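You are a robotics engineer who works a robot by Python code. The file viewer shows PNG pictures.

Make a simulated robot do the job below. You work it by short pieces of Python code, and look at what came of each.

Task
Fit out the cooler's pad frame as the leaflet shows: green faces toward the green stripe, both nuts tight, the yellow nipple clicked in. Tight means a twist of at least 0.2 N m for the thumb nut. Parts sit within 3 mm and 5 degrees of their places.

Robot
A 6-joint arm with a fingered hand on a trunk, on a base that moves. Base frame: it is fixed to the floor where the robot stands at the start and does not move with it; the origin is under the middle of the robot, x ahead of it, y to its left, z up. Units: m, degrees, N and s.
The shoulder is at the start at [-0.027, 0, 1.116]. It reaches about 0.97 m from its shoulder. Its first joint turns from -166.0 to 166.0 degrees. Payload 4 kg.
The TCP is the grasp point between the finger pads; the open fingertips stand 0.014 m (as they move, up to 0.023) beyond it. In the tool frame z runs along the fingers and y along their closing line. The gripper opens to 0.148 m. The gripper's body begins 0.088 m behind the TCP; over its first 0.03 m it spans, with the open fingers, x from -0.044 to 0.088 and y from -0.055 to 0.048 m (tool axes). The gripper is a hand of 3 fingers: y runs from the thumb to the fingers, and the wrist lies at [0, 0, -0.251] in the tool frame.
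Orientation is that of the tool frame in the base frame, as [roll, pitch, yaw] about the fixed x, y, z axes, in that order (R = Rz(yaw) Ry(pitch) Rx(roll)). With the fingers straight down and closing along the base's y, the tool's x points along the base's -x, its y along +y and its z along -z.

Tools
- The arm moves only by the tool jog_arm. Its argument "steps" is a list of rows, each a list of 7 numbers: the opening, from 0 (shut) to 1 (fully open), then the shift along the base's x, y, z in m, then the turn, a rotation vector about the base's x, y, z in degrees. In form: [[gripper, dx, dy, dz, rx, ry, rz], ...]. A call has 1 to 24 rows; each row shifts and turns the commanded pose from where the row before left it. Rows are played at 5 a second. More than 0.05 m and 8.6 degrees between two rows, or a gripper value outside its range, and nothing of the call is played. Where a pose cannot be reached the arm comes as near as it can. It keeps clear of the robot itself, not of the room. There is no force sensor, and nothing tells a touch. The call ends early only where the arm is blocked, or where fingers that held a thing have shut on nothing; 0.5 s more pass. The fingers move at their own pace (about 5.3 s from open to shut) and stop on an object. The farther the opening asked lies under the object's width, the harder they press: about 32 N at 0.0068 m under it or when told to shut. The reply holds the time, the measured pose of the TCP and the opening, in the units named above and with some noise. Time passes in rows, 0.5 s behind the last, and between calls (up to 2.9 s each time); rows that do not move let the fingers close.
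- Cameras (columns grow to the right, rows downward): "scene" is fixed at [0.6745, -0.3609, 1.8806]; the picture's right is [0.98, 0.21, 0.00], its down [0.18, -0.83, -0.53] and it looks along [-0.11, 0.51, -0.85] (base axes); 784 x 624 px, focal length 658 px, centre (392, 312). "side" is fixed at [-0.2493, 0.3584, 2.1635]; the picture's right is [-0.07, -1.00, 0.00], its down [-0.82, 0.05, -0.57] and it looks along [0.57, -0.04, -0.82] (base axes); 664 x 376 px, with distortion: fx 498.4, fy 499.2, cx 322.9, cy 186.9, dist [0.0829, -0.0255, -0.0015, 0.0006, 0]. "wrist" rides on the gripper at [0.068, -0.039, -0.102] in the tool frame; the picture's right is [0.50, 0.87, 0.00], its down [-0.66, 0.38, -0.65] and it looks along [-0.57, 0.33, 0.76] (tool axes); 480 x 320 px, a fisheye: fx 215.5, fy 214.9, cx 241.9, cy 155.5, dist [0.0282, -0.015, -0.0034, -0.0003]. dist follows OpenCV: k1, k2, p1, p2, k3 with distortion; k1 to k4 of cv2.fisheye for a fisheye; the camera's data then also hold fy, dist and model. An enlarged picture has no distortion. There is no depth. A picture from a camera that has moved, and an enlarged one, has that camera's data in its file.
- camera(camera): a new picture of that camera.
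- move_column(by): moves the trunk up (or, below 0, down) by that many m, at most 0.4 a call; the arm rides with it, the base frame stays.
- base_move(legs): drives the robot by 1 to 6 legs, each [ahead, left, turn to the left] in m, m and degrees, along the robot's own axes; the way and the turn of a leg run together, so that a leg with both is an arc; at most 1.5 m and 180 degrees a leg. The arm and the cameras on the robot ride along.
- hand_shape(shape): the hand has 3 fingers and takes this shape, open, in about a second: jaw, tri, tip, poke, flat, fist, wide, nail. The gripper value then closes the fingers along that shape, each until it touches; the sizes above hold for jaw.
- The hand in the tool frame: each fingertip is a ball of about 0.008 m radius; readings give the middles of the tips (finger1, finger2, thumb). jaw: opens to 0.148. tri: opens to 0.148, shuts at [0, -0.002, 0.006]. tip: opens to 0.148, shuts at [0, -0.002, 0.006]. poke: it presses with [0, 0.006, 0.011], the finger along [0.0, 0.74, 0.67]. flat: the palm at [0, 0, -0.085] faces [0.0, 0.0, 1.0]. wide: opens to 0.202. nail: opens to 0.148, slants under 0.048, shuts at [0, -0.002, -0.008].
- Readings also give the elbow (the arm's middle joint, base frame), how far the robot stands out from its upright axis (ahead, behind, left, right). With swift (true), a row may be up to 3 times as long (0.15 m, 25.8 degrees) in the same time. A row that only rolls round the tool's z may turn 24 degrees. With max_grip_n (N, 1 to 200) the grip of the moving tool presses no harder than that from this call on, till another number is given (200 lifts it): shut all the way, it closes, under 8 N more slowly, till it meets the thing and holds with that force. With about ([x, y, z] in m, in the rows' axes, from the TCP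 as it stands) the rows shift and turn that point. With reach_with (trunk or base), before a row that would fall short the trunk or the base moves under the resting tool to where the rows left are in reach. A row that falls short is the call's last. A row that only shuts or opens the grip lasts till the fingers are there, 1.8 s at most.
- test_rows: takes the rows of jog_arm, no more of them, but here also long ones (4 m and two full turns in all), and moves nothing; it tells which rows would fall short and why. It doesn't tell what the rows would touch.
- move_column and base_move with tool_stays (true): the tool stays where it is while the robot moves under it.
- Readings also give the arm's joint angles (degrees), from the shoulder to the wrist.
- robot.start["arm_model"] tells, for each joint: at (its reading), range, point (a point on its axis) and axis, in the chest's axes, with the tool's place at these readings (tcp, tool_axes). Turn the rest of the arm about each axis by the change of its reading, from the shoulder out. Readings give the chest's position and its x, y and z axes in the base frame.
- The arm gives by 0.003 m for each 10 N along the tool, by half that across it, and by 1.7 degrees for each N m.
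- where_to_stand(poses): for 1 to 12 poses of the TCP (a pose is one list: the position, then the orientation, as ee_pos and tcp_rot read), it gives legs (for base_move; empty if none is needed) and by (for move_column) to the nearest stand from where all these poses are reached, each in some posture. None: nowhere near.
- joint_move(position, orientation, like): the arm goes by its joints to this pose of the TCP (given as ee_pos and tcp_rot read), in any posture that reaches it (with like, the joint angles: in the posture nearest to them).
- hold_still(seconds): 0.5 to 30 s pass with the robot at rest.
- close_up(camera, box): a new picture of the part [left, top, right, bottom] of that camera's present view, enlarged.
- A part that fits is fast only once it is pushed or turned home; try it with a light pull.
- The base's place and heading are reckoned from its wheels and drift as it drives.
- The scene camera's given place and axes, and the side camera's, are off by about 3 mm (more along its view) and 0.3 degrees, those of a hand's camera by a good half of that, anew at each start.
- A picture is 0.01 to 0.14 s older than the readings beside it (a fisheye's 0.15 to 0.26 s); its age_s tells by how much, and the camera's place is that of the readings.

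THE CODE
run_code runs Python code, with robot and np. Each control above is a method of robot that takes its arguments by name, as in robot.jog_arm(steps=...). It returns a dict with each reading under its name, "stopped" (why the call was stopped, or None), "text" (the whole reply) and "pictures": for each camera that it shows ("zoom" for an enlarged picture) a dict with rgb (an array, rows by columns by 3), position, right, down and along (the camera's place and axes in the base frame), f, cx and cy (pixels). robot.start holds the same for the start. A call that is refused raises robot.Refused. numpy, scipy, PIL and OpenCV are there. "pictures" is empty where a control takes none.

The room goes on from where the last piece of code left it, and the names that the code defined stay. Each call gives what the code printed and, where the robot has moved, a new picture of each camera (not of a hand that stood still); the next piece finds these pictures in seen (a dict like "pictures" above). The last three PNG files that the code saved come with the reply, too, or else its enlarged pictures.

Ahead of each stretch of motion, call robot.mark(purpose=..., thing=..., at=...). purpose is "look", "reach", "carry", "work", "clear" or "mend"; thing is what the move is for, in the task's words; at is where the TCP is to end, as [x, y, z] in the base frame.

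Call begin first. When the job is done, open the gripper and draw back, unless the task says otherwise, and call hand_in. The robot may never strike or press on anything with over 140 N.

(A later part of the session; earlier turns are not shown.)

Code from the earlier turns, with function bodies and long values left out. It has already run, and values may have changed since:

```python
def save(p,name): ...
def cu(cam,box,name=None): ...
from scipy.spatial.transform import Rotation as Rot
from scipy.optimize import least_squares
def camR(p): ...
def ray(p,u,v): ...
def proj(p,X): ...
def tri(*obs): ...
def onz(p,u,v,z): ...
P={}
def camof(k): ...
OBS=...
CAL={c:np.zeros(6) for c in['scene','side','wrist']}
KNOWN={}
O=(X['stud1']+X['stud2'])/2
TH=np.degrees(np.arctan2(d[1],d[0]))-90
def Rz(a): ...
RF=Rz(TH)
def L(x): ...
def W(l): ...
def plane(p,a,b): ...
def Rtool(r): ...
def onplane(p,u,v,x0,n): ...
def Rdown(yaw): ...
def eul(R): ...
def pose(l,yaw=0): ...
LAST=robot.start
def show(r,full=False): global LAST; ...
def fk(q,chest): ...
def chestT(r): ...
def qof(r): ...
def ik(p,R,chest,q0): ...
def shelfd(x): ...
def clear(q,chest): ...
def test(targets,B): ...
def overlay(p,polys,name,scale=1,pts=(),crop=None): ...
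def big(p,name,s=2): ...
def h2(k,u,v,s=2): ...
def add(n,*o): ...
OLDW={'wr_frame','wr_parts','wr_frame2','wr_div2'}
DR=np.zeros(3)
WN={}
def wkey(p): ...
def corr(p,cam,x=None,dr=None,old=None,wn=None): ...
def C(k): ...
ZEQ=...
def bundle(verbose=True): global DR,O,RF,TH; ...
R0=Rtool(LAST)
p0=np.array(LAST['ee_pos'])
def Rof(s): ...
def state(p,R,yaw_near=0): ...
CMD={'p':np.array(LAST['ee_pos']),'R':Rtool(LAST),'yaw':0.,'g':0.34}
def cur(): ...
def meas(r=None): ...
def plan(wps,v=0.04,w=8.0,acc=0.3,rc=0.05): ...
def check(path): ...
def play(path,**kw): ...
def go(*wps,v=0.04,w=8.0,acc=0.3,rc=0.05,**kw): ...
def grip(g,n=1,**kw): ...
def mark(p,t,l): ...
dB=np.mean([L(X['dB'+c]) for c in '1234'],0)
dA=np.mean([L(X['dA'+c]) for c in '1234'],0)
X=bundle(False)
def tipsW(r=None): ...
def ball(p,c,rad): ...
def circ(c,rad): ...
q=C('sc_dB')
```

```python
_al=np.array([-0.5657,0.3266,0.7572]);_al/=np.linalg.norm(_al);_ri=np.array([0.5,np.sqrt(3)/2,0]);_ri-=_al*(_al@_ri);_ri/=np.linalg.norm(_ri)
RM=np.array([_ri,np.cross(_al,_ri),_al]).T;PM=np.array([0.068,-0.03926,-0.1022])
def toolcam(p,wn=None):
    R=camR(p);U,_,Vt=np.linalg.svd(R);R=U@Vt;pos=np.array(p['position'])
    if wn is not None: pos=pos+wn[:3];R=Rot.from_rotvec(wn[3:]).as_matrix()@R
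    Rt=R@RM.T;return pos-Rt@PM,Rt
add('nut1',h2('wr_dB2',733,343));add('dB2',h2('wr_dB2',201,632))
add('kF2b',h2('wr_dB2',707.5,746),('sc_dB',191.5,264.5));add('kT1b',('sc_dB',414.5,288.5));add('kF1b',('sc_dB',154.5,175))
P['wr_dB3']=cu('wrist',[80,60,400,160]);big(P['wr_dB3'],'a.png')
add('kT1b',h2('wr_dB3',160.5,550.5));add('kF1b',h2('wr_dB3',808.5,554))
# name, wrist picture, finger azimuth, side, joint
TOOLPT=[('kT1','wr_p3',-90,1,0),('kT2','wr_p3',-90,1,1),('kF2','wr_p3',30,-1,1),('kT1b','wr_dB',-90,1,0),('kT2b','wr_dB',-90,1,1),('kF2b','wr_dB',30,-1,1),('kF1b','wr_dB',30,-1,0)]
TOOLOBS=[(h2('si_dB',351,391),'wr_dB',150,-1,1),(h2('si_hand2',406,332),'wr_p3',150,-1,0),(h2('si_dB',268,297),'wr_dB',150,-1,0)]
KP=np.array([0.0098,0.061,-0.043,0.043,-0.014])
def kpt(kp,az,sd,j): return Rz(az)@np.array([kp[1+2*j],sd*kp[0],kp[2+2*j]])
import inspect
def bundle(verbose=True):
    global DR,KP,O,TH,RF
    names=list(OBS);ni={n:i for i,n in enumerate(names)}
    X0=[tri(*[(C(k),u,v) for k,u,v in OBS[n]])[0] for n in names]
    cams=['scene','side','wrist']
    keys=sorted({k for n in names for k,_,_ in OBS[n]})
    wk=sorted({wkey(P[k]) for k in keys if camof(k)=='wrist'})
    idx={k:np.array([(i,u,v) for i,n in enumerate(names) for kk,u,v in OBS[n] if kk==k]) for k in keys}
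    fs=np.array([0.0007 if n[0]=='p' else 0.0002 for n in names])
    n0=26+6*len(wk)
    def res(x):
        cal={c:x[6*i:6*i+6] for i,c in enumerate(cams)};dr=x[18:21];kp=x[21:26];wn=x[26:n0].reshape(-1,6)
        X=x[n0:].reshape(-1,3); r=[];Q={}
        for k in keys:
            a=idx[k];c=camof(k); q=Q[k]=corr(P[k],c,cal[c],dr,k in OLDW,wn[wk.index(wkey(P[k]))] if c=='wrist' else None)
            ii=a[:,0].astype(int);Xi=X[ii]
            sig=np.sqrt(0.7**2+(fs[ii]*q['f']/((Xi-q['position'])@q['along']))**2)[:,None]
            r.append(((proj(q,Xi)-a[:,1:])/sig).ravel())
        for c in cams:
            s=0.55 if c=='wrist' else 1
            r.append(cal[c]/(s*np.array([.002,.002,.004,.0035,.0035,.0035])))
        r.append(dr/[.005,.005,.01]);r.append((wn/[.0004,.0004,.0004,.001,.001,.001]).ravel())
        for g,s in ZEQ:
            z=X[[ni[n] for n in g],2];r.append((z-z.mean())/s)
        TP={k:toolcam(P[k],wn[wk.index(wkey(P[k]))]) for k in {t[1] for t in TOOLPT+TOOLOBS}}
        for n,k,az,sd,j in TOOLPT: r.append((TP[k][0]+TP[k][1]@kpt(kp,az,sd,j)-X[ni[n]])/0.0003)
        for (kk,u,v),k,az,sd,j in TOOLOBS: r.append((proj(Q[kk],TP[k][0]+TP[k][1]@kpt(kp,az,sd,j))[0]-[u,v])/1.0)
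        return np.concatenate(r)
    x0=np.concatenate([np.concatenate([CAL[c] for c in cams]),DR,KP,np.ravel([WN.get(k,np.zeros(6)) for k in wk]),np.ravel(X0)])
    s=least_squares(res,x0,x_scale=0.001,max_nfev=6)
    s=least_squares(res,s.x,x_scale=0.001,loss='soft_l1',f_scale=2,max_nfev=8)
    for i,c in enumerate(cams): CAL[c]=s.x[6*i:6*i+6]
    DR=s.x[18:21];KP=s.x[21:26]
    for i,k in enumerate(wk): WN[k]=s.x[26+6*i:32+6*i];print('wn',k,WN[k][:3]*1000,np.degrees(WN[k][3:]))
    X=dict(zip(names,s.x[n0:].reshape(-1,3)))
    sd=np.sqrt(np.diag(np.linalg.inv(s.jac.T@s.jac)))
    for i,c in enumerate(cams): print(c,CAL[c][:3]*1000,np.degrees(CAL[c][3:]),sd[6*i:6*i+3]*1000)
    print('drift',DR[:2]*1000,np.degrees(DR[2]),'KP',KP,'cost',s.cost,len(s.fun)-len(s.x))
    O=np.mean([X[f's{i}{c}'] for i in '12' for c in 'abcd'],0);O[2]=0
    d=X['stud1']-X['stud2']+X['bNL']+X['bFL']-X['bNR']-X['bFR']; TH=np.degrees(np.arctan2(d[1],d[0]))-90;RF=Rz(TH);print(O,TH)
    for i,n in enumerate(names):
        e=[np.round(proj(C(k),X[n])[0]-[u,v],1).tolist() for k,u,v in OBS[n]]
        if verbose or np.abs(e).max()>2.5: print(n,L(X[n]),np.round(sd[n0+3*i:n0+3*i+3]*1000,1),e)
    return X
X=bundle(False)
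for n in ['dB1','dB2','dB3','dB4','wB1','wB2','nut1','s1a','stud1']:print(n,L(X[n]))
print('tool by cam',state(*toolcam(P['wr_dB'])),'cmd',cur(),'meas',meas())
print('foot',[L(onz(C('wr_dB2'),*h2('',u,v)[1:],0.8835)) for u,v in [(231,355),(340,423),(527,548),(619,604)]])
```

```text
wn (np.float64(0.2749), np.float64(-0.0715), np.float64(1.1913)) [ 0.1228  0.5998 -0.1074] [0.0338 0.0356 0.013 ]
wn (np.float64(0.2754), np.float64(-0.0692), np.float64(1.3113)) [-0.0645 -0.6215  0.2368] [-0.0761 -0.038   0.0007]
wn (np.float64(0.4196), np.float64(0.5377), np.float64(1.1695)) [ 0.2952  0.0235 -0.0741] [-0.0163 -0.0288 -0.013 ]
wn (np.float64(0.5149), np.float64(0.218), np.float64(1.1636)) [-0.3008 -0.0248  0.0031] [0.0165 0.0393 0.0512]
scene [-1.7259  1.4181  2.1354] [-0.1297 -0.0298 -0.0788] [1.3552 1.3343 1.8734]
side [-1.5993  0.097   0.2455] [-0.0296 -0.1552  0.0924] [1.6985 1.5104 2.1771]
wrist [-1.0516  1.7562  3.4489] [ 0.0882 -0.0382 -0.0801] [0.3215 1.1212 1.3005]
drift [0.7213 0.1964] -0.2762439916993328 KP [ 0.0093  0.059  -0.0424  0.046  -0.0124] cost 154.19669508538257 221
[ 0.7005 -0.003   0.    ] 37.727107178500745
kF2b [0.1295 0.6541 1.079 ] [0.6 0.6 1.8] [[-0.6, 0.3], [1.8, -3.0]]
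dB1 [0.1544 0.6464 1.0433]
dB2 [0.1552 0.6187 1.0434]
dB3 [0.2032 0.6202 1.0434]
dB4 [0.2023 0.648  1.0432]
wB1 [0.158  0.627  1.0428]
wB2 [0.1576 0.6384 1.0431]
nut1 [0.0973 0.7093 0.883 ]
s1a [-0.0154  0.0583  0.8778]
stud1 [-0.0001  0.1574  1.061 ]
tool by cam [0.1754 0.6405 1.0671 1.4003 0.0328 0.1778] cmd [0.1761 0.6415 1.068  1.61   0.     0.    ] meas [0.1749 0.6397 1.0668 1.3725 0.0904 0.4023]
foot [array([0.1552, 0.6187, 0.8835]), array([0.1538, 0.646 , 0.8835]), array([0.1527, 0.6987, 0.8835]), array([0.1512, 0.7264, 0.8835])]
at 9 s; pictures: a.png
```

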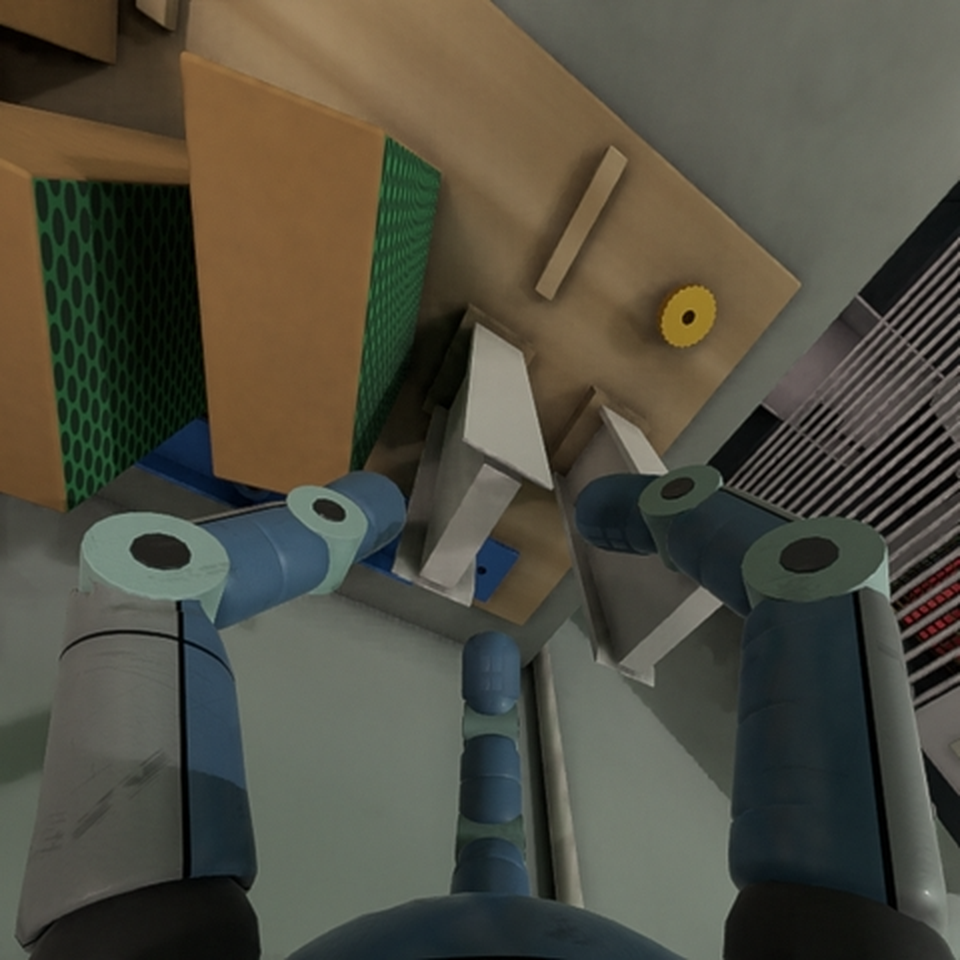

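```python
KP=np.array([0.0095,0.059,-0.042,0.046,-0.0124,0.061,-0.043,0.043,-0.014])
def kpt(kp,az,sd,j):
    o=4 if az==-90 else 0
    return Rz(az)@np.array([kp[o+1+2*j],sd*kp[0],kp[o+2+2*j]])
def bundle(verbose=True):
    global DR,KP,O,TH,RF
    names=list(OBS);ni={n:i for i,n in enumerate(names)}
    X0=[tri(*[(C(k),u,v) for k,u,v in OBS[n]])[0] for n in names]
    cams=['scene','side','wrist']
    keys=sorted({k for n in names for k,_,_ in OBS[n]})
    wk=sorted({wkey(P[k]) for k in keys if camof(k)=='wrist'})
    idx={k:np.array([(i,u,v) for i,n in enumerate(names) for kk,u,v in OBS[n] if kk==k]) for k in keys}
    fs=np.array([0.0007 if n[0]=='p' else 0.0002 for n in names])
    n0=30+6*len(wk)
    def res(x):
        cal={c:x[6*i:6*i+6] for i,c in enumerate(cams)};dr=x[18:21];kp=x[21:30];wn=x[30:n0].reshape(-1,6)
        X=x[n0:].reshape(-1,3); r=[];Q={}
        for k in keys:
            a=idx[k];c=camof(k); q=Q[k]=corr(P[k],c,cal[c],dr,k in OLDW,wn[wk.index(wkey(P[k]))] if c=='wrist' else None)
            ii=a[:,0].astype(int);Xi=X[ii]
            sig=np.sqrt(0.7**2+(fs[ii]*q['f']/((Xi-q['position'])@q['along']))**2)[:,None]
            r.append(((proj(q,Xi)-a[:,1:])/sig).ravel())
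        for c in cams:
            s=0.55 if c=='wrist' else 1
            r.append(cal[c]/(s*np.array([.002,.002,.004,.0035,.0035,.0035])))
        r.append(dr/[.005,.005,.01]);r.append((wn/[.0004,.0004,.0004,.001,.001,.001]).ravel())
        for g,s in ZEQ:
            z=X[[ni[n] for n in g],2];r.append((z-z.mean())/s)
        TP={k:toolcam(P[k],wn[wk.index(wkey(P[k]))]) for k in {t[1] for t in TOOLPT+TOOLOBS}}
        for n,k,az,sd,j in TOOLPT: r.append((TP[k][0]+TP[k][1]@kpt(kp,az,sd,j)-X[ni[n]])/0.0003)
        for (kk,u,v),k,az,sd,j in TOOLOBS: r.append((proj(Q[kk],TP[k][0]+TP[k][1]@kpt(kp,az,sd,j))[0]-[u,v])/1.0)
        return np.concatenate(r)
    x0=np.concatenate([np.concatenate([CAL[c] for c in cams]),DR,KP,np.ravel([WN.get(k,np.zeros(6)) for k in wk]),np.ravel(X0)])
    s=least_squares(res,x0,x_scale=0.001,max_nfev=6)
    s=least_squares(res,s.x,x_scale=0.001,loss='soft_l1',f_scale=2,max_nfev=8)
    for i,c in enumerate(cams): CAL[c]=s.x[6*i:6*i+6]
    DR=s.x[18:21];KP=s.x[21:30]
    for i,k in enumerate(wk): WN[k]=s.x[30+6*i:36+6*i];print('wn',np.array(k),WN[k][:3]*1000,np.degrees(WN[k][3:]))
    X=dict(zip(names,s.x[n0:].reshape(-1,3)))
    sd=np.sqrt(np.diag(np.linalg.inv(s.jac.T@s.jac)))
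    for i,c in enumerate(cams): print(c,CAL[c][:3]*1000,np.degrees(CAL[c][3:]),sd[6*i:6*i+3]*1000)
    print('drift',DR[:2]*1000,np.degrees(DR[2]),'KP',KP,'cost',s.cost,len(s.fun)-len(s.x))
    O=np.mean([X[f's{i}{c}'] for i in '12' for c in 'abcd'],0);O[2]=0
    d=X['stud1']-X['stud2']+X['bNL']+X['bFL']-X['bNR']-X['bFR']; TH=np.degrees(np.arctan2(d[1],d[0]))-90;RF=Rz(TH);print(O,TH)
    for i,n in enumerate(names):
        e=[np.round(proj(C(k),X[n])[0]-[u,v],1).tolist() for k,u,v in OBS[n]]
        if verbose or np.abs(e).max()>2.5: print(n,L(X[n]),np.round(sd[n0+3*i:n0+3*i+3]*1000,1),e)
    return X
X=bundle(False)
for n in ['dB1','dB2','dB3','dB4','wB1','wB2','nut1','s1a','stud1']:print(n,L(X[n]))
print('tool by cam',state(*toolcam(P['wr_dB'])),'cmd',cur(),'meas',meas())
```

```text
wn [ 0.2749 -0.0715  1.1913] [ 0.1311  0.5893 -0.102 ] [0.0344 0.0347 0.0089]
wn [ 0.2754 -0.0692  1.3113] [-0.0441 -0.6318  0.2538] [-0.0726 -0.0436 -0.0041]
wn [0.4196 0.5377 1.1695] [ 0.0825 -0.0287  0.0122] [-0.0244 -0.0313 -0.0252]
wn [0.5149 0.218  1.1636] [-0.09    0.0332 -0.1179] [0.0158 0.0431 0.0366]
scene [-2.0665  0.9845  2.1316] [-0.1324 -0.057  -0.1021] [1.3519 1.2869 1.8329]
side [-1.3965  0.2744 -0.9299] [-0.0582 -0.1764  0.0594] [1.6687 1.5078 2.1337]
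wrist [-0.5671  1.35    2.9639] [ 0.1147 -0.0071 -0.1097] [0.3108 1.0274 1.1998]
drift [ 1.1513 -0.7137] -0.26633973750761303 KP [ 0.0089  0.0582 -0.0414  0.0482 -0.0093  0.0598 -0.0422  0.0425 -0.0133] cost 63.489257223906016 217
[ 0.7002 -0.0034  0.    ] 37.77002076414759
dB1 [0.1545 0.6467 1.0432]
dB2 [0.1553 0.619  1.0433]
dB3 [0.2033 0.6204 1.0433]
dB4 [0.2024 0.6482 1.0431]
wB1 [0.1581 0.6272 1.0427]
wB2 [0.1577 0.6387 1.0429]
nut1 [0.0973 0.7095 0.8829]
s1a [-0.0154  0.0583  0.8776]
stud1 [-0.0001  0.1574  1.0609]
tool by cam [0.1764 0.6405 1.0671 1.3574 0.0329 0.1778] cmd [0.1771 0.6416 1.068  1.5671 0.     0.    ] meas [0.1759 0.6397 1.0668 1.3296 0.0907 0.4022]
at 9 s; pictures: none, as the robot has not moved
```

```python
mark('reach','first divider of the pad frame',[0.1793,0.6447,1.031])
r=go(dict(l=[0.1793,0.6447,1.056],yaw=1.85),dict(z=1.031,g=0.31),v=0.015,rc=0.005)
r=grip(0.0,2,max_grip_n=6)
print(r['fingertips'])
def views(wb=(170,75,315,195),sb=None,ib=None,tag='t'):
    P['wr_'+tag]=cu('wrist',list(wb));big(P['wr_'+tag],'a.png')
    print('tool by cam',state(*toolcam(P['wr_'+tag]),CMD['yaw']),'cmd',cur())
    if sb is not None: P['sc_'+tag]=cu('scene',list(sb),'b.png')
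    if ib is not None: P['si_'+tag]=cu('side',list(ib));big(P['si_'+tag],'c.png')
views(sb=[325,55,455,159],ib=[160,190,270,252])
```

```text
rows 5 shelf clr [0.0564 0.0603 0.06  ] ikerr 0.0000 qmin [-36.  24.  58.  -7.  83. -57.] qmax [-35.  25.  63.  -7.  88. -56.]
t 9.9 L [0.1794 0.6453 1.0313] yaw 1.93 zax [-0.3   0.09] w 0.0439 r [0.0303 0.0305 0.0306] tz [0.0068 0.0063 0.0056] stop None
   q [-35.2, 24.9, 0.0, 62.4, -6.4, 83.6, -56.6]
   meas-cmd mm [0.1 0.6 0.3] deg [0.08 0.09 0.3 ]
t 12.3 L [0.1795 0.6452 1.0316] yaw 1.93 zax [-0.2   0.09] w 0.0141 r [0.0064 0.0068 0.0218] tz [0.0053 0.0059 0.0054] stop None
   q [-35.2, 24.9, 0.0, 62.4, -6.4, 83.6, -56.5]
   meas-cmd mm [0.2 0.5 0.6] deg [0.08 0.09 0.2 ]
[[0.0056, 0.0032, 0.0053], [-0.0063, 0.0025, 0.0059], [-0.0003, -0.0218, 0.0054]]
tool by cam [ 0.1777  0.6452  1.0299  1.8584 -0.003   0.268 ] cmd [0.1793 0.6447 1.031  1.85   0.     0.    ]
at 12 s; pictures: scene, wrist, side, a.png, b.png, c.png
```

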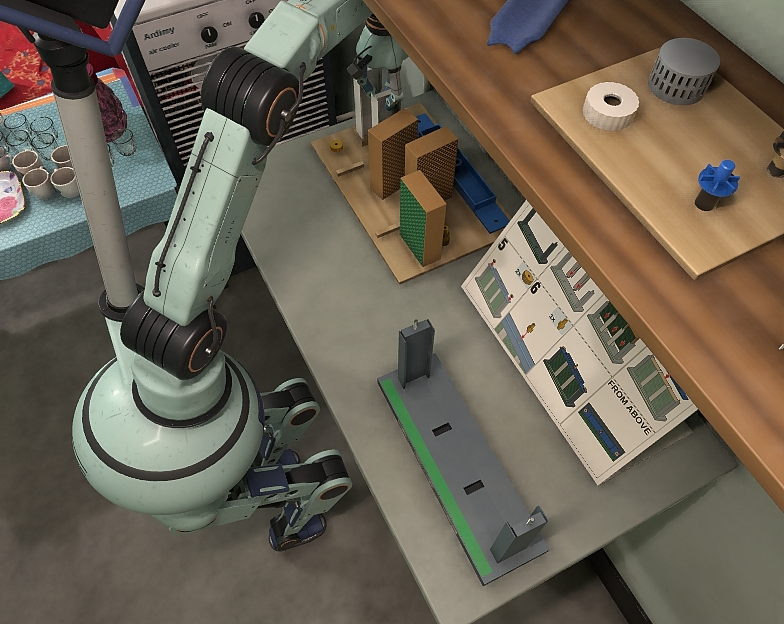

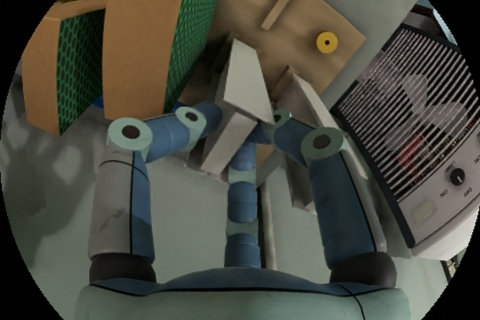

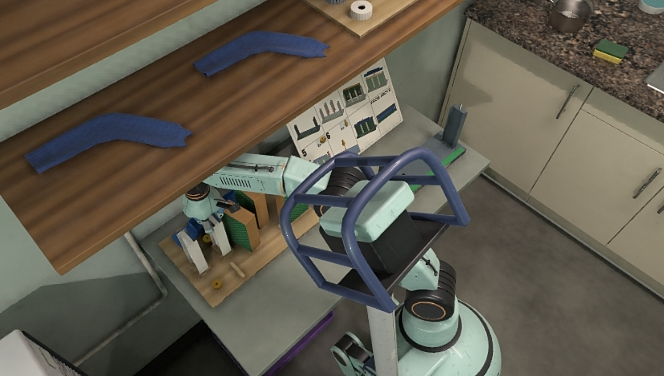

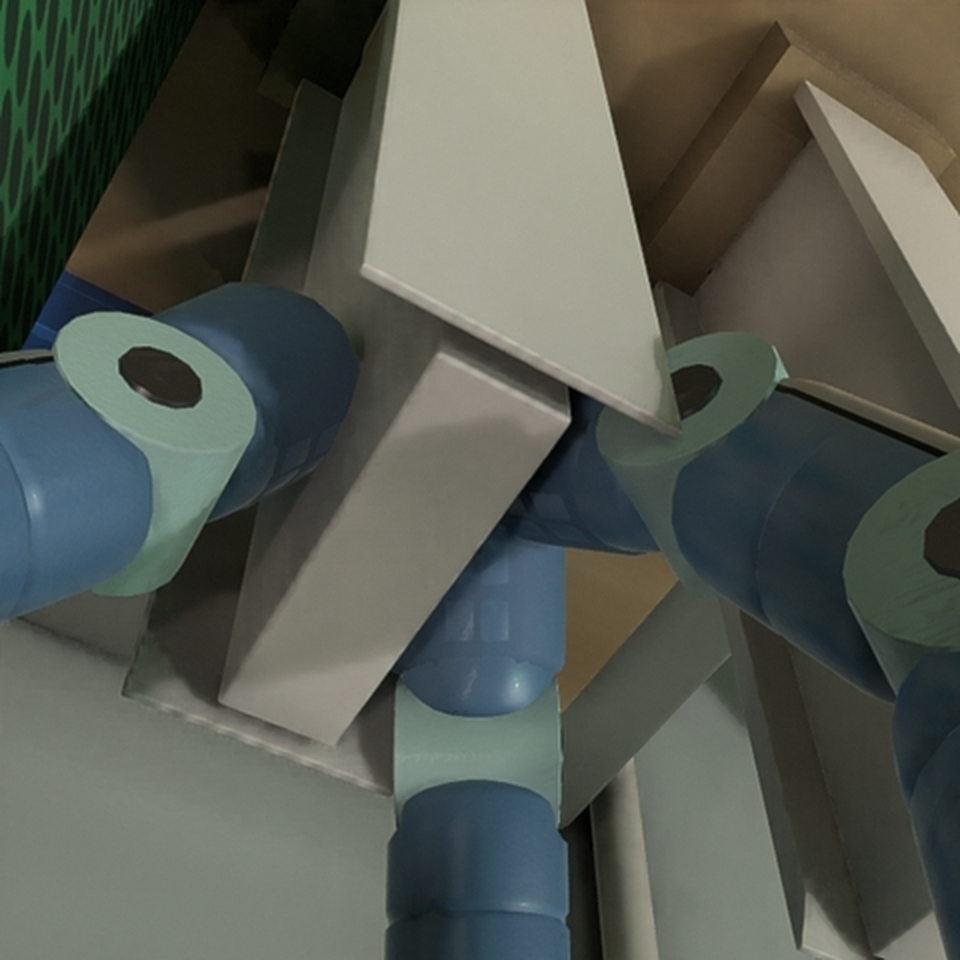

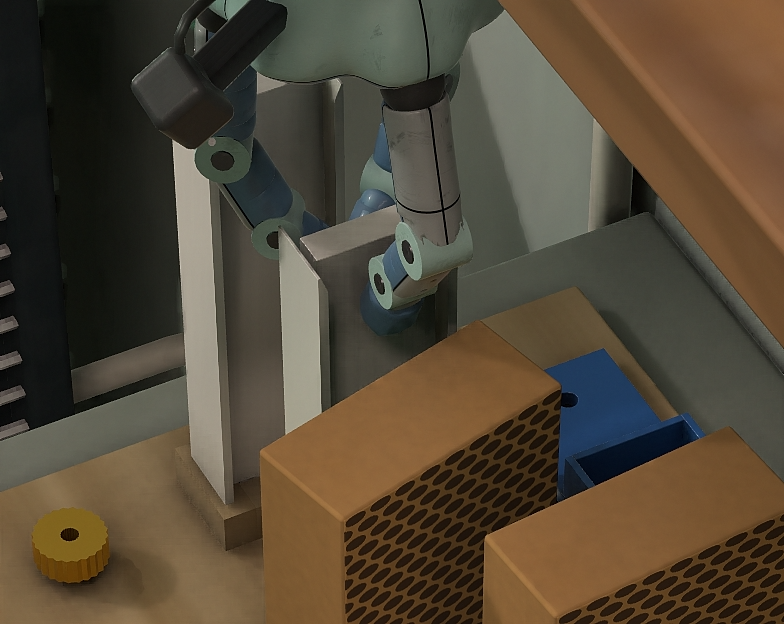

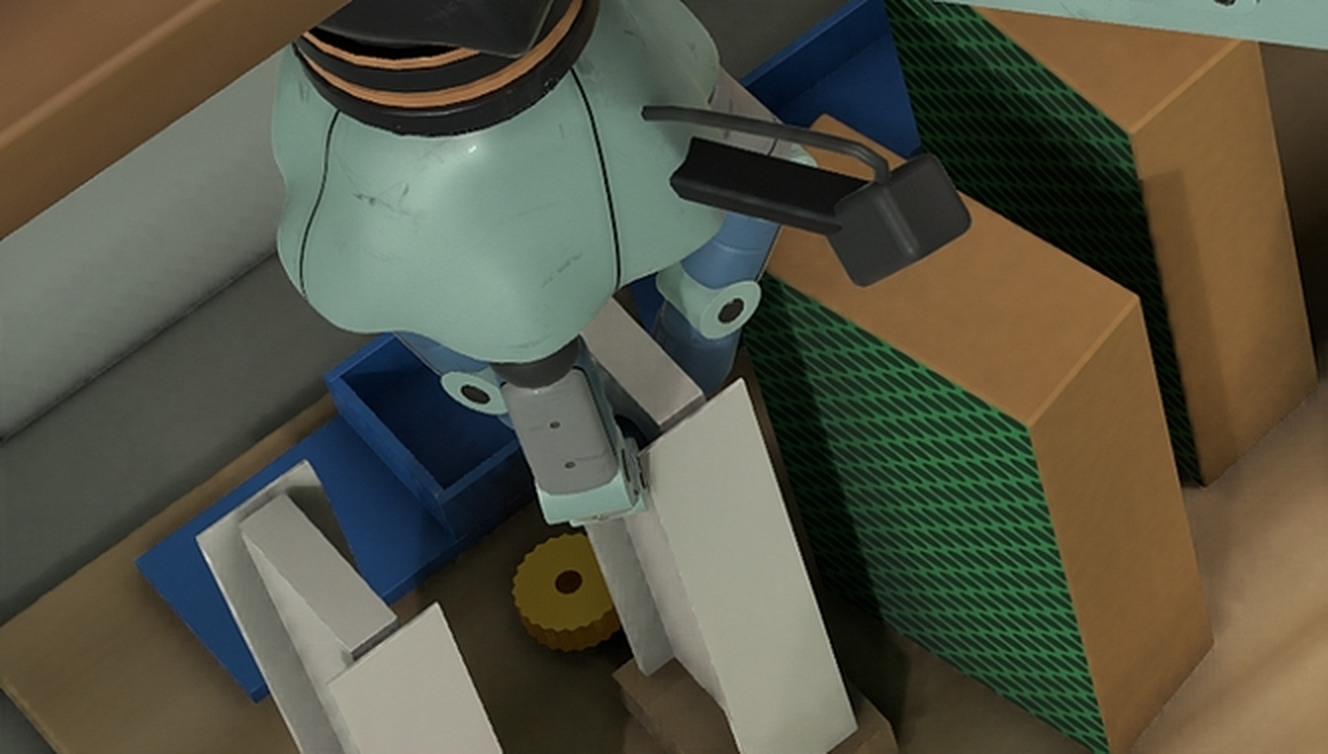

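```python
mark('carry','first divider of the pad frame',[0,0.062,1.025])
r=grip(0.0,2,max_grip_n=20);print(r['fingertips'])
r=go(dict(z=1.058),v=0.008);print(r['fingertips'])
views(wb=(150,10,330,190),sb=[325,50,455,154],ib=[160,205,270,267])
```

```text
t 13.2 L [0.1794 0.6442 1.0309] yaw 1.93 zax [-0.2  -0.01] w 0.0137 r [0.0052 0.0058 0.0212] tz [0.0034 0.004  0.0047] stop None
   q [-35.2, 24.9, 0.0, 62.4, -6.6, 83.6, -56.5]
   meas-cmd mm [ 0.1 -0.5 -0.1] deg [ 0.08 -0.01  0.2 ]
[[0.0047, 0.0022, 0.0034], [-0.0054, 0.0022, 0.004], [0.0005, -0.0212, 0.0047]]
rows 6 shelf clr [0.0604 0.0663 0.066 ] ikerr 0.0000 qmin [-36.  25.  58.  -7.  84. -57.] qmax [-35.  25.  63.  -7.  88. -56.]
t 14.7 L [0.1806 0.6452 1.0556] yaw 1.93 zax [-0.21  0.19] w 0.0138 r [0.0052 0.0058 0.0212] tz [0.0043 0.004  0.0047] stop None
   q [-35.4, 25.2, 0.0, 57.6, -6.4, 88.1, -56.8]
   meas-cmd mm [ 1.3  0.5 -2.4] deg [0.08 0.19 0.21]
[[0.005, 0.0016, 0.0043], [-0.0054, 0.0022, 0.004], [0.0005, -0.0212, 0.0047]]
tool by cam [0.1794 0.6458 1.0571 1.8395 0.1167 0.1177] cmd [0.1793 0.6447 1.058  1.85   0.     0.    ]
at 15 s; pictures: scene, wrist, side, a.png, b.png, c.png
```

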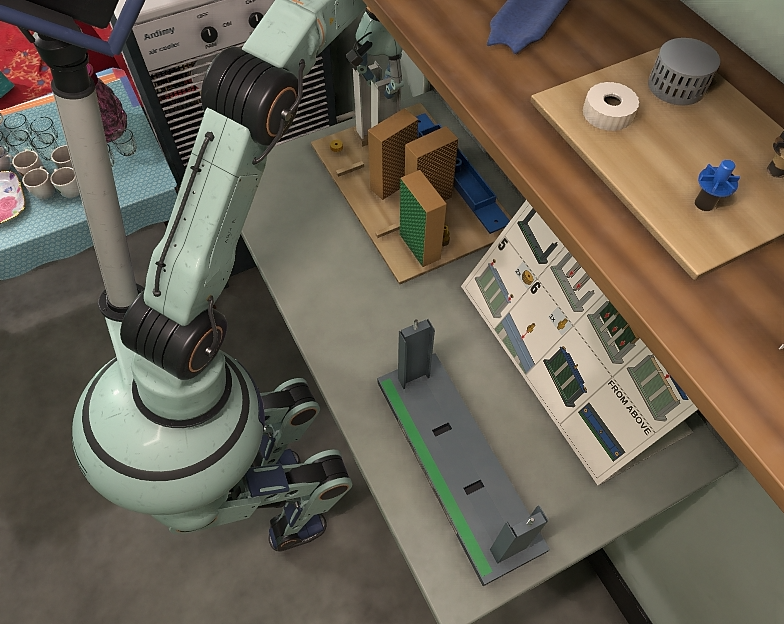

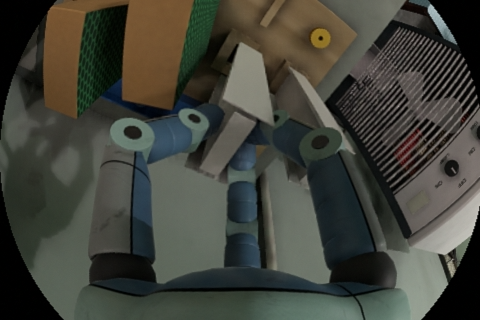

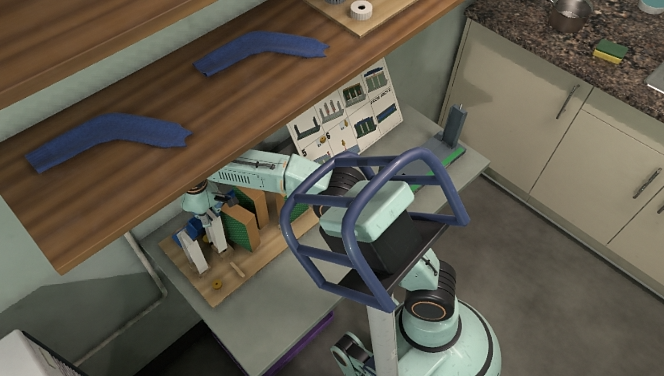

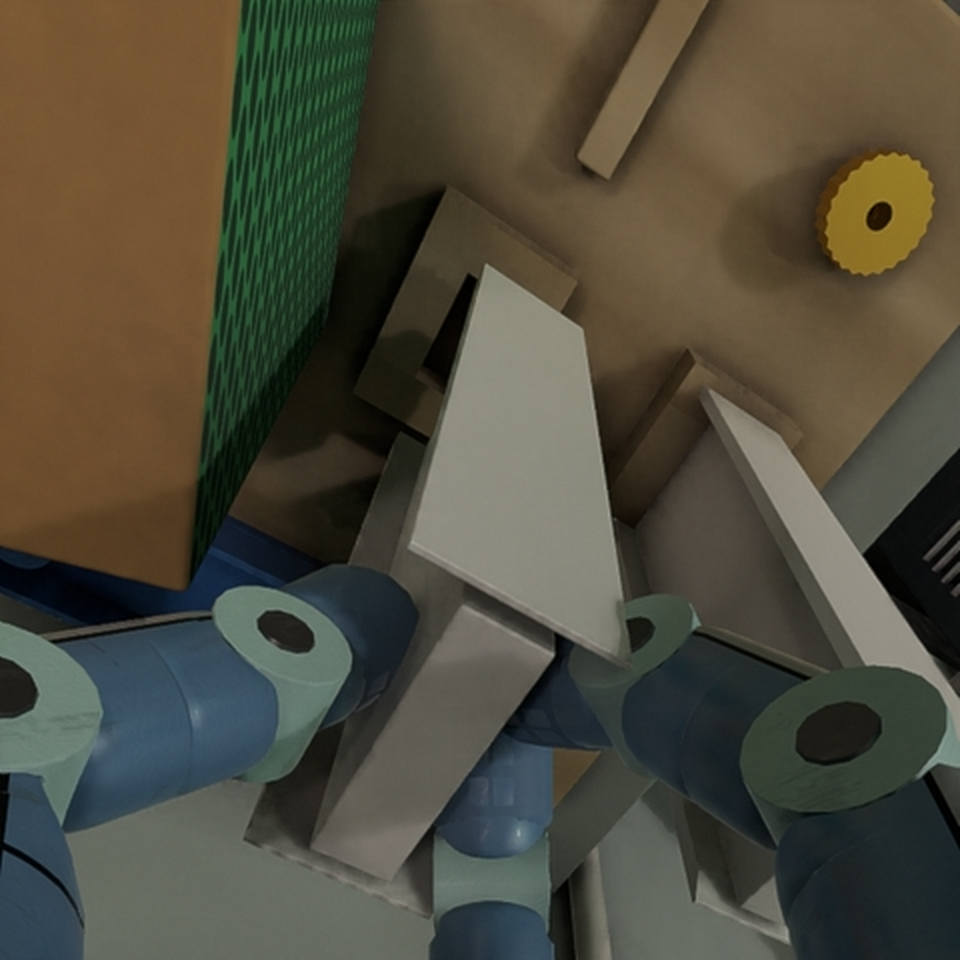

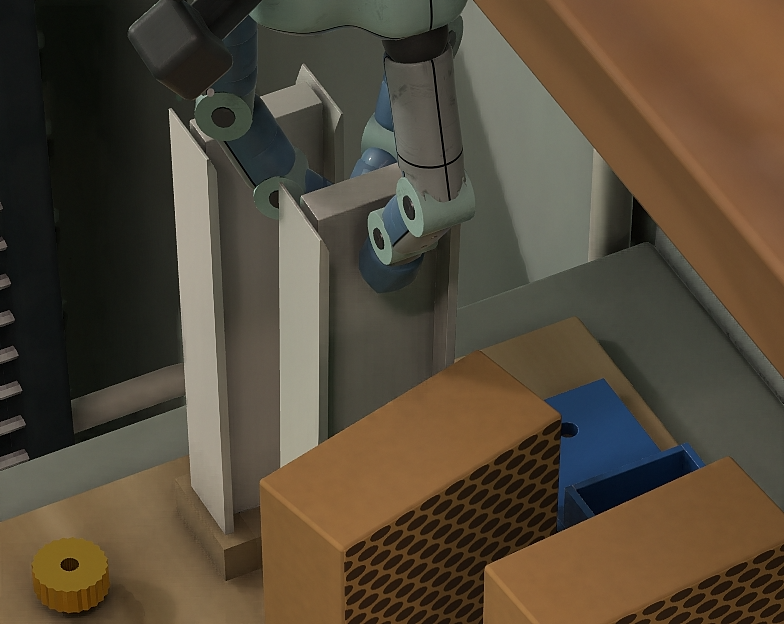

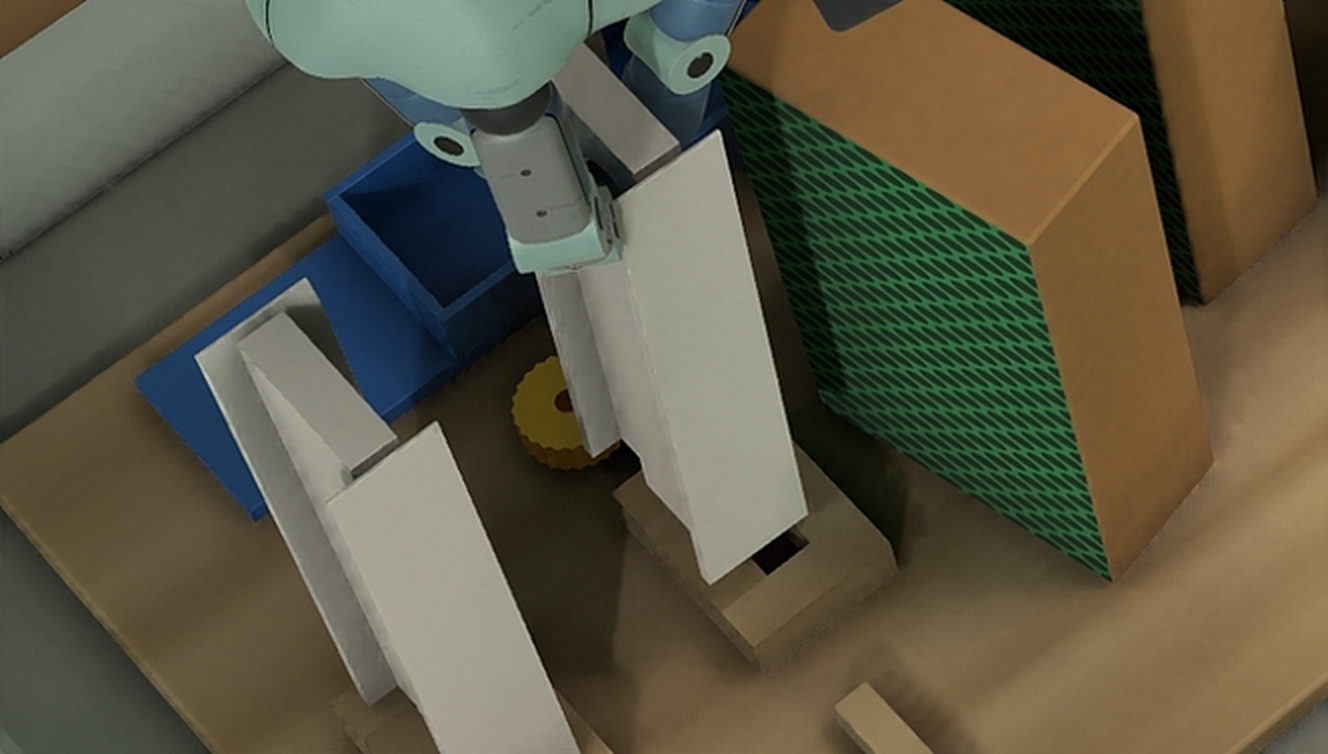

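```python
def Robj(s): return RF@Rot.from_rotvec([s[4],s[5],0],degrees=True).as_matrix()@Rz(s[3])
def sobj(p,R,near=0): return state(p,R@np.diag([-1.,1,-1]),near)
def place(s,m): return W(s[:3])+np.array(m,float)@Robj(s).T
def fitpose(obs,s0,prior=(.01,.01,.01,10,10,10),known=(),lines=()):
    # obs: (model point,(picture,u,v)); known: (local point,(picture,u,v)); lines: (m1,m2,(picture,u,v))
    s0=np.array(s0,float);ks={o[-1][0] for o in list(obs)+list(known)+list(lines)}
    def cams(x): return {k:corr(P[k],camof(k),wn=x[6:] if camof(k)=='wrist' else None) for k in ks}
    def res(x,raw=False):
        Q=cams(x);r=[]
        for Xw,(k,u,v) in [(place(x,m),o) for m,o in obs]+[(W(m),o) for m,o in known]:
            q=Q[k];sg=np.hypot(0.7,0.0002*q['f']/((Xw-q['position'])@q['along']))
            r+=list((proj(q,Xw)[0]-[u,v])/(1 if raw else sg))
        for m1,m2,(k,u,v) in lines:
            a,b=proj(Q[k],place(x,[m1,m2]));d=(b-a)/np.linalg.norm(b-a);r.append((d[0]*(v-a[1])-d[1]*(u-a[0]))/1.0)
        if raw: return np.array(r)
        return np.concatenate([r,(x[:6]-s0)/prior,x[6:]/[.0008,.0008,.0008,.0015,.0015,.0015]])
    s=least_squares(res,np.concatenate([s0,np.zeros(6)]),x_scale=[.001]*3+[.3]*3+[.001]*6)
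    sd=np.sqrt(np.diag(np.linalg.inv(s.jac.T@s.jac)))
    print('pose',s.x[:6],'sd',sd[:6],'\n wn',s.x[6:9]*1000,np.degrees(s.x[9:]),'\n res',np.round(res(s.x,True),1))
    for k in ks:
        if camof(k)=='wrist': WN[wkey(P[k])]=s.x[6:]
    return s.x[:6]
def toolfor(sobj_now,sobj_want):
    Rn,Rw=Robj(sobj_now),Robj(sobj_want);D=Rw@Rn.T
    return state(W(sobj_want[:3])+D@(CMD['p']-W(sobj_now[:3])),D@CMD['R'],CMD['yaw']+sobj_want[3]-sobj_now[3])
def wp(s,**k): return dict(l=s[:3],yaw=s[3],a=s[4],b=s[5],**k)
F=0.0245;FT=0.0241;HD=0.160
w_='wr_t';c_='sc_t';i_='si_t'
sD=fitpose([((-FT,-.014,HD),h2(w_,408,547)),((-FT,.014,HD),h2(w_,631,666)),((FT,-.014,HD),h2(w_,244,838)),((-F,-.014,0),h2(w_,486,263)),((-F,.014,0),h2(w_,583,328)),((F,-.014,0),h2(w_,399,434)),
((-FT,.014,HD),(c_,280,183)),((-FT,-.014,HD),(c_,320,237)),((-FT,-.014,HD),h2(i_,720,128)),((-F,-.014,0),h2(i_,808,515)),((-F,.014,0),h2(i_,709,585)),((F,.014,0),h2(i_,586,448))],[0.179,0.636,0.91,1.6,0,0])
print(toolfor(sD,[0,0.052,0.8776+0.02,0,0,0]))
```

```text
pose [0.1795 0.6427 0.9111 1.5145 3.0398 0.1049] sd [0.0003 0.0002 0.0003 0.2408 0.0968 0.0852] 
 wn [ 0.5399 -0.3237  0.1149] [ 0.068  -0.0576 -0.0183] 
 res [ 0.3 -1.5 -0.3  0.9  0.  -0.7  0.5 -1.   0.8 -0.4 -1.7  2.9  0.2 -2.9  1.1  1.8 -0.3  1.2  0.7 -0.2  1.   0.3 -0.3  0.5]
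[-0.0002  0.0618  1.0442  0.3355 -3.0415 -0.0246]
at 15 s; pictures: none, as the robot has not moved
```

```python
ZB=0.8776
t=toolfor(sD,[0,0.052,ZB+0.019,0,0,0])
r=go(dict(l=[0.03,0.645,1.058]),dict(l=[-0.082,0.23,1.058],yaw=t[3],a=t[4],b=t[5]),dict(l=[-0.078,t[1],1.056]),wp(t),v=0.04,acc=0.25,rc=[0.05,0.08,0.04]);print(r['fingertips'])
views(wb=(150,0,330,190),sb=[385,355,515,459],ib=[365,125,475,187])
```

```text
rows 23 shelf clr [0.0535 0.0663 0.066 ] ikerr 0.0000 qmin [ -45.  -30.   61.   -8.   70. -144.] qmax [ 52.  23. 124.   8.  87. -45.]
t 19.8 L [0.0006 0.0589 1.0436] yaw 0.43 zax [ 0.02 -2.9 ] w 0.0134 r [0.0063 0.0057 0.0201] tz [0.0055 0.0051 0.005 ] stop None
   q [45.3, -2.3, 0.0, 102.0, 6.4, 70.2, -137.3]
   meas-cmd mm [ 0.8 -2.9  0.4] deg [0.09 0.14 0.  ]
[[0.0052, 0.0036, 0.0055], [-0.0048, 0.0031, 0.0051], [-0.0001, -0.0201, 0.005]]
tool by cam [ 0.0011  0.0604  1.0436  0.4586 -2.9621 -0.1522] cmd [-0.0002  0.0618  1.0432  0.3355 -3.0415 -0.0246]
at 20 s; pictures: scene, wrist, side, a.png, b.png, c.png
```

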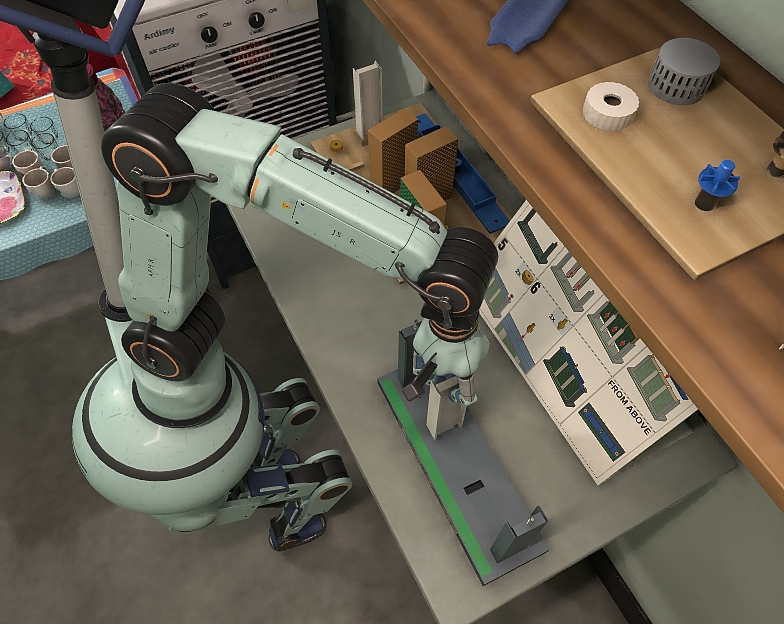

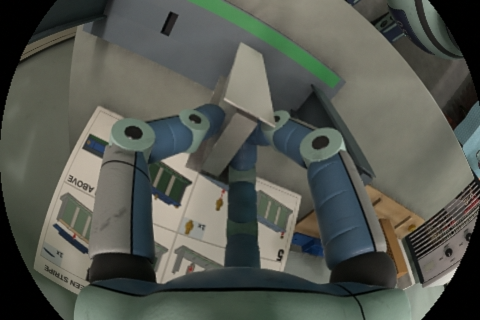

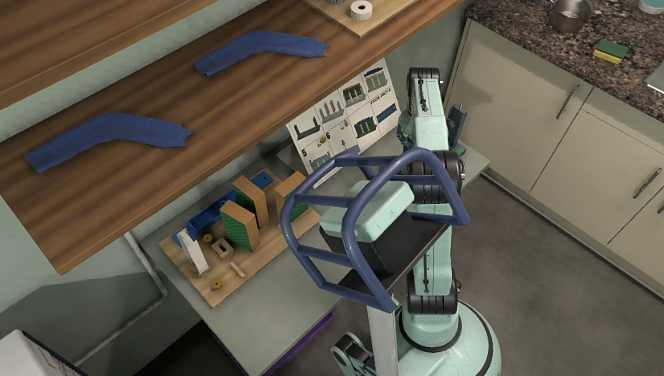

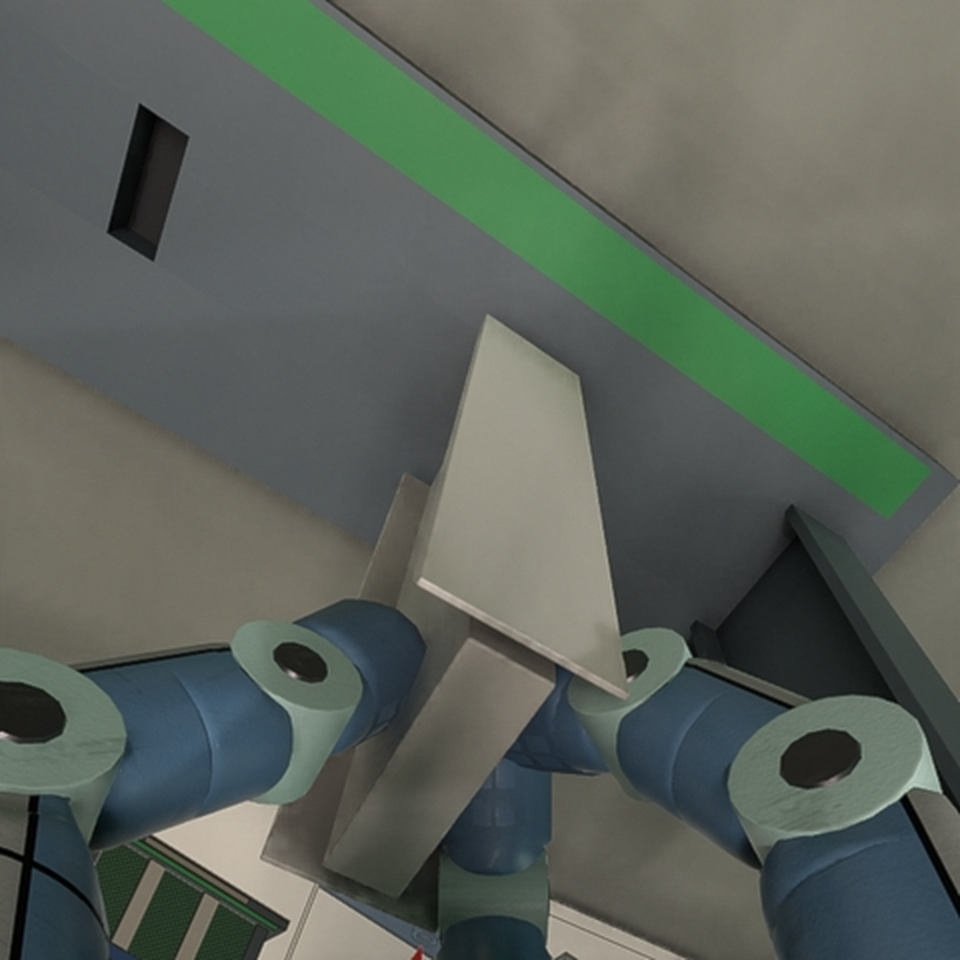

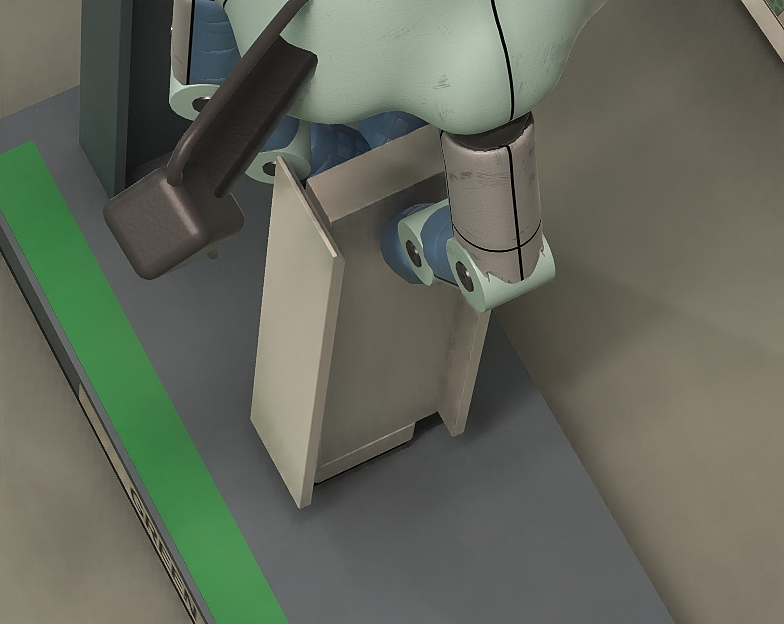

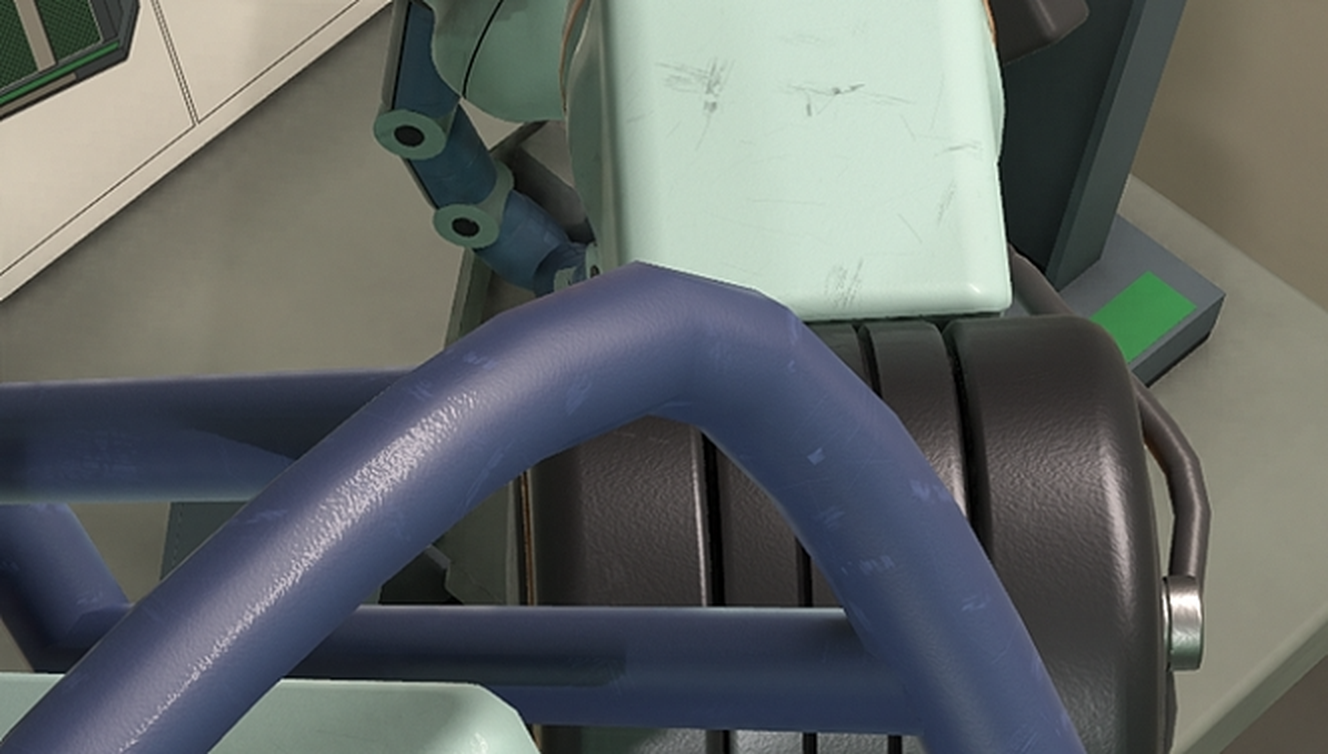

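```python
def Ln(n): return L(X[n])
kn=[(Ln('s2a'),h2(w_,189,136)),(Ln('s2b'),h2(w_,154,262)),(Ln('s2c'),h2(w_,107,232)),(Ln('s2d'),h2(w_,139.5,103)),(Ln('stripeL'),h2(w_,889,518)),(Ln('bNL'),h2(w_,959,482))]
sD=fitpose([((-FT,-.014,HD),h2(w_,417,580)),((-FT,.014,HD),h2(w_,629,696)),((FT,-.014,HD),h2(w_,261,857)),((-F,-.014,0),h2(w_,487.5,314)),((-F,.014,0),h2(w_,580,377)),((F,-.014,0),h2(w_,402,477)),
((-FT,.014,HD),(c_,277,156)),((-FT,-.014,HD),(c_,333,259)),((-F,.014,0),(c_,250,419)),((-F,-.014,0),(c_,300,509)),((F,-.014,0),(c_,463.5,432))],[0,0.052,0.897,0,0,0],known=kn)
for z in (0,-0.008,-0.01,-0.012): print(z,L(onz(C(c_),411,440,sD[2]+z)),L(onz(C(c_),415,421,sD[2])))
```

```text
pose [ 0.0012  0.0501  0.8965  0.0084 -0.0677 -0.4567] sd [0.0002 0.0002 0.0005 0.2154 0.076  0.0735] 
 wn [-0.1649 -0.7263 -1.3277] [0.0695 0.0195 0.0218] 
 res [ 0.9 -0.8 -0.8 -0.1 -0.3 -0.7 -0.1 -0.4 -0.5 -0.6 -0.9  2.3 -0.2  0.4  0.9 -1.7 -0.4 -0.4 -1.2  0.5  0.   0.1  0.2 -0.3 -0.  -0.6  0.3  0.4  0.5
  0.5 -0.4 -0.   1.1 -0.1]
0 [0.0122 0.0402 0.8965] [0.0157 0.0444 0.8965]
-0.008 [0.0143 0.0427 0.8885] [0.0157 0.0444 0.8965]
-0.01 [0.0148 0.0434 0.8865] [0.0157 0.0444 0.8965]
-0.012 [0.0154 0.044  0.8845] [0.0157 0.0444 0.8965]
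at 20 s; pictures: none, as the robot has not moved
```

```python
t=toolfor(sD,[0,0.052,ZB+0.0125,0,0,0])
r=go(wp(t),v=0.005,acc=0.5)
views(wb=(150,0,330,190),sb=[385,355,515,459])
def box(hu,hv,z): return [(-hu,-hv,z),(hu,-hv,z),(hu,hv,z),(-hu,hv,z),(-hu,-hv,z)]
overlay(C('sc_t'),[(place([0,0.052,ZB+0.0125,0,0,0],box(F,.014,0)),'red'),(place([0,0.052,ZB,0,0,0],box(.0153,.0062,0)),'yellow')],'c.png',3,crop=(660,1080,1500,1620))
```

```text
rows 3 shelf clr [0.1133 0.1083 0.1081] ikerr 0.0000 qmin [  45.   -3.  103.    6.   69. -137.] qmax [  45.   -2.  103.    6.   70. -137.]
t 20.6 L [0.0016 0.0614 1.0377] yaw 0.66 zax [-0.46 -3.3 ] w 0.0134 r [0.0063 0.0057 0.0201] tz [0.0055 0.0051 0.005 ] stop None
   q [44.6, -2.2, 0.0, 102.9, 5.7, 69.4, -136.4]
   meas-cmd mm [ 1.9 -2.2  0.9] deg [ 0.31 -0.33  0.03]
tool by cam [ 0.0003  0.0616  1.0374  0.4072 -3.1195  0.4144] cmd [-0.0003  0.0636  1.0368  0.3392 -2.9737  0.4322]
at 21 s; pictures: scene, wrist, side, a.png, b.png, c.png
```

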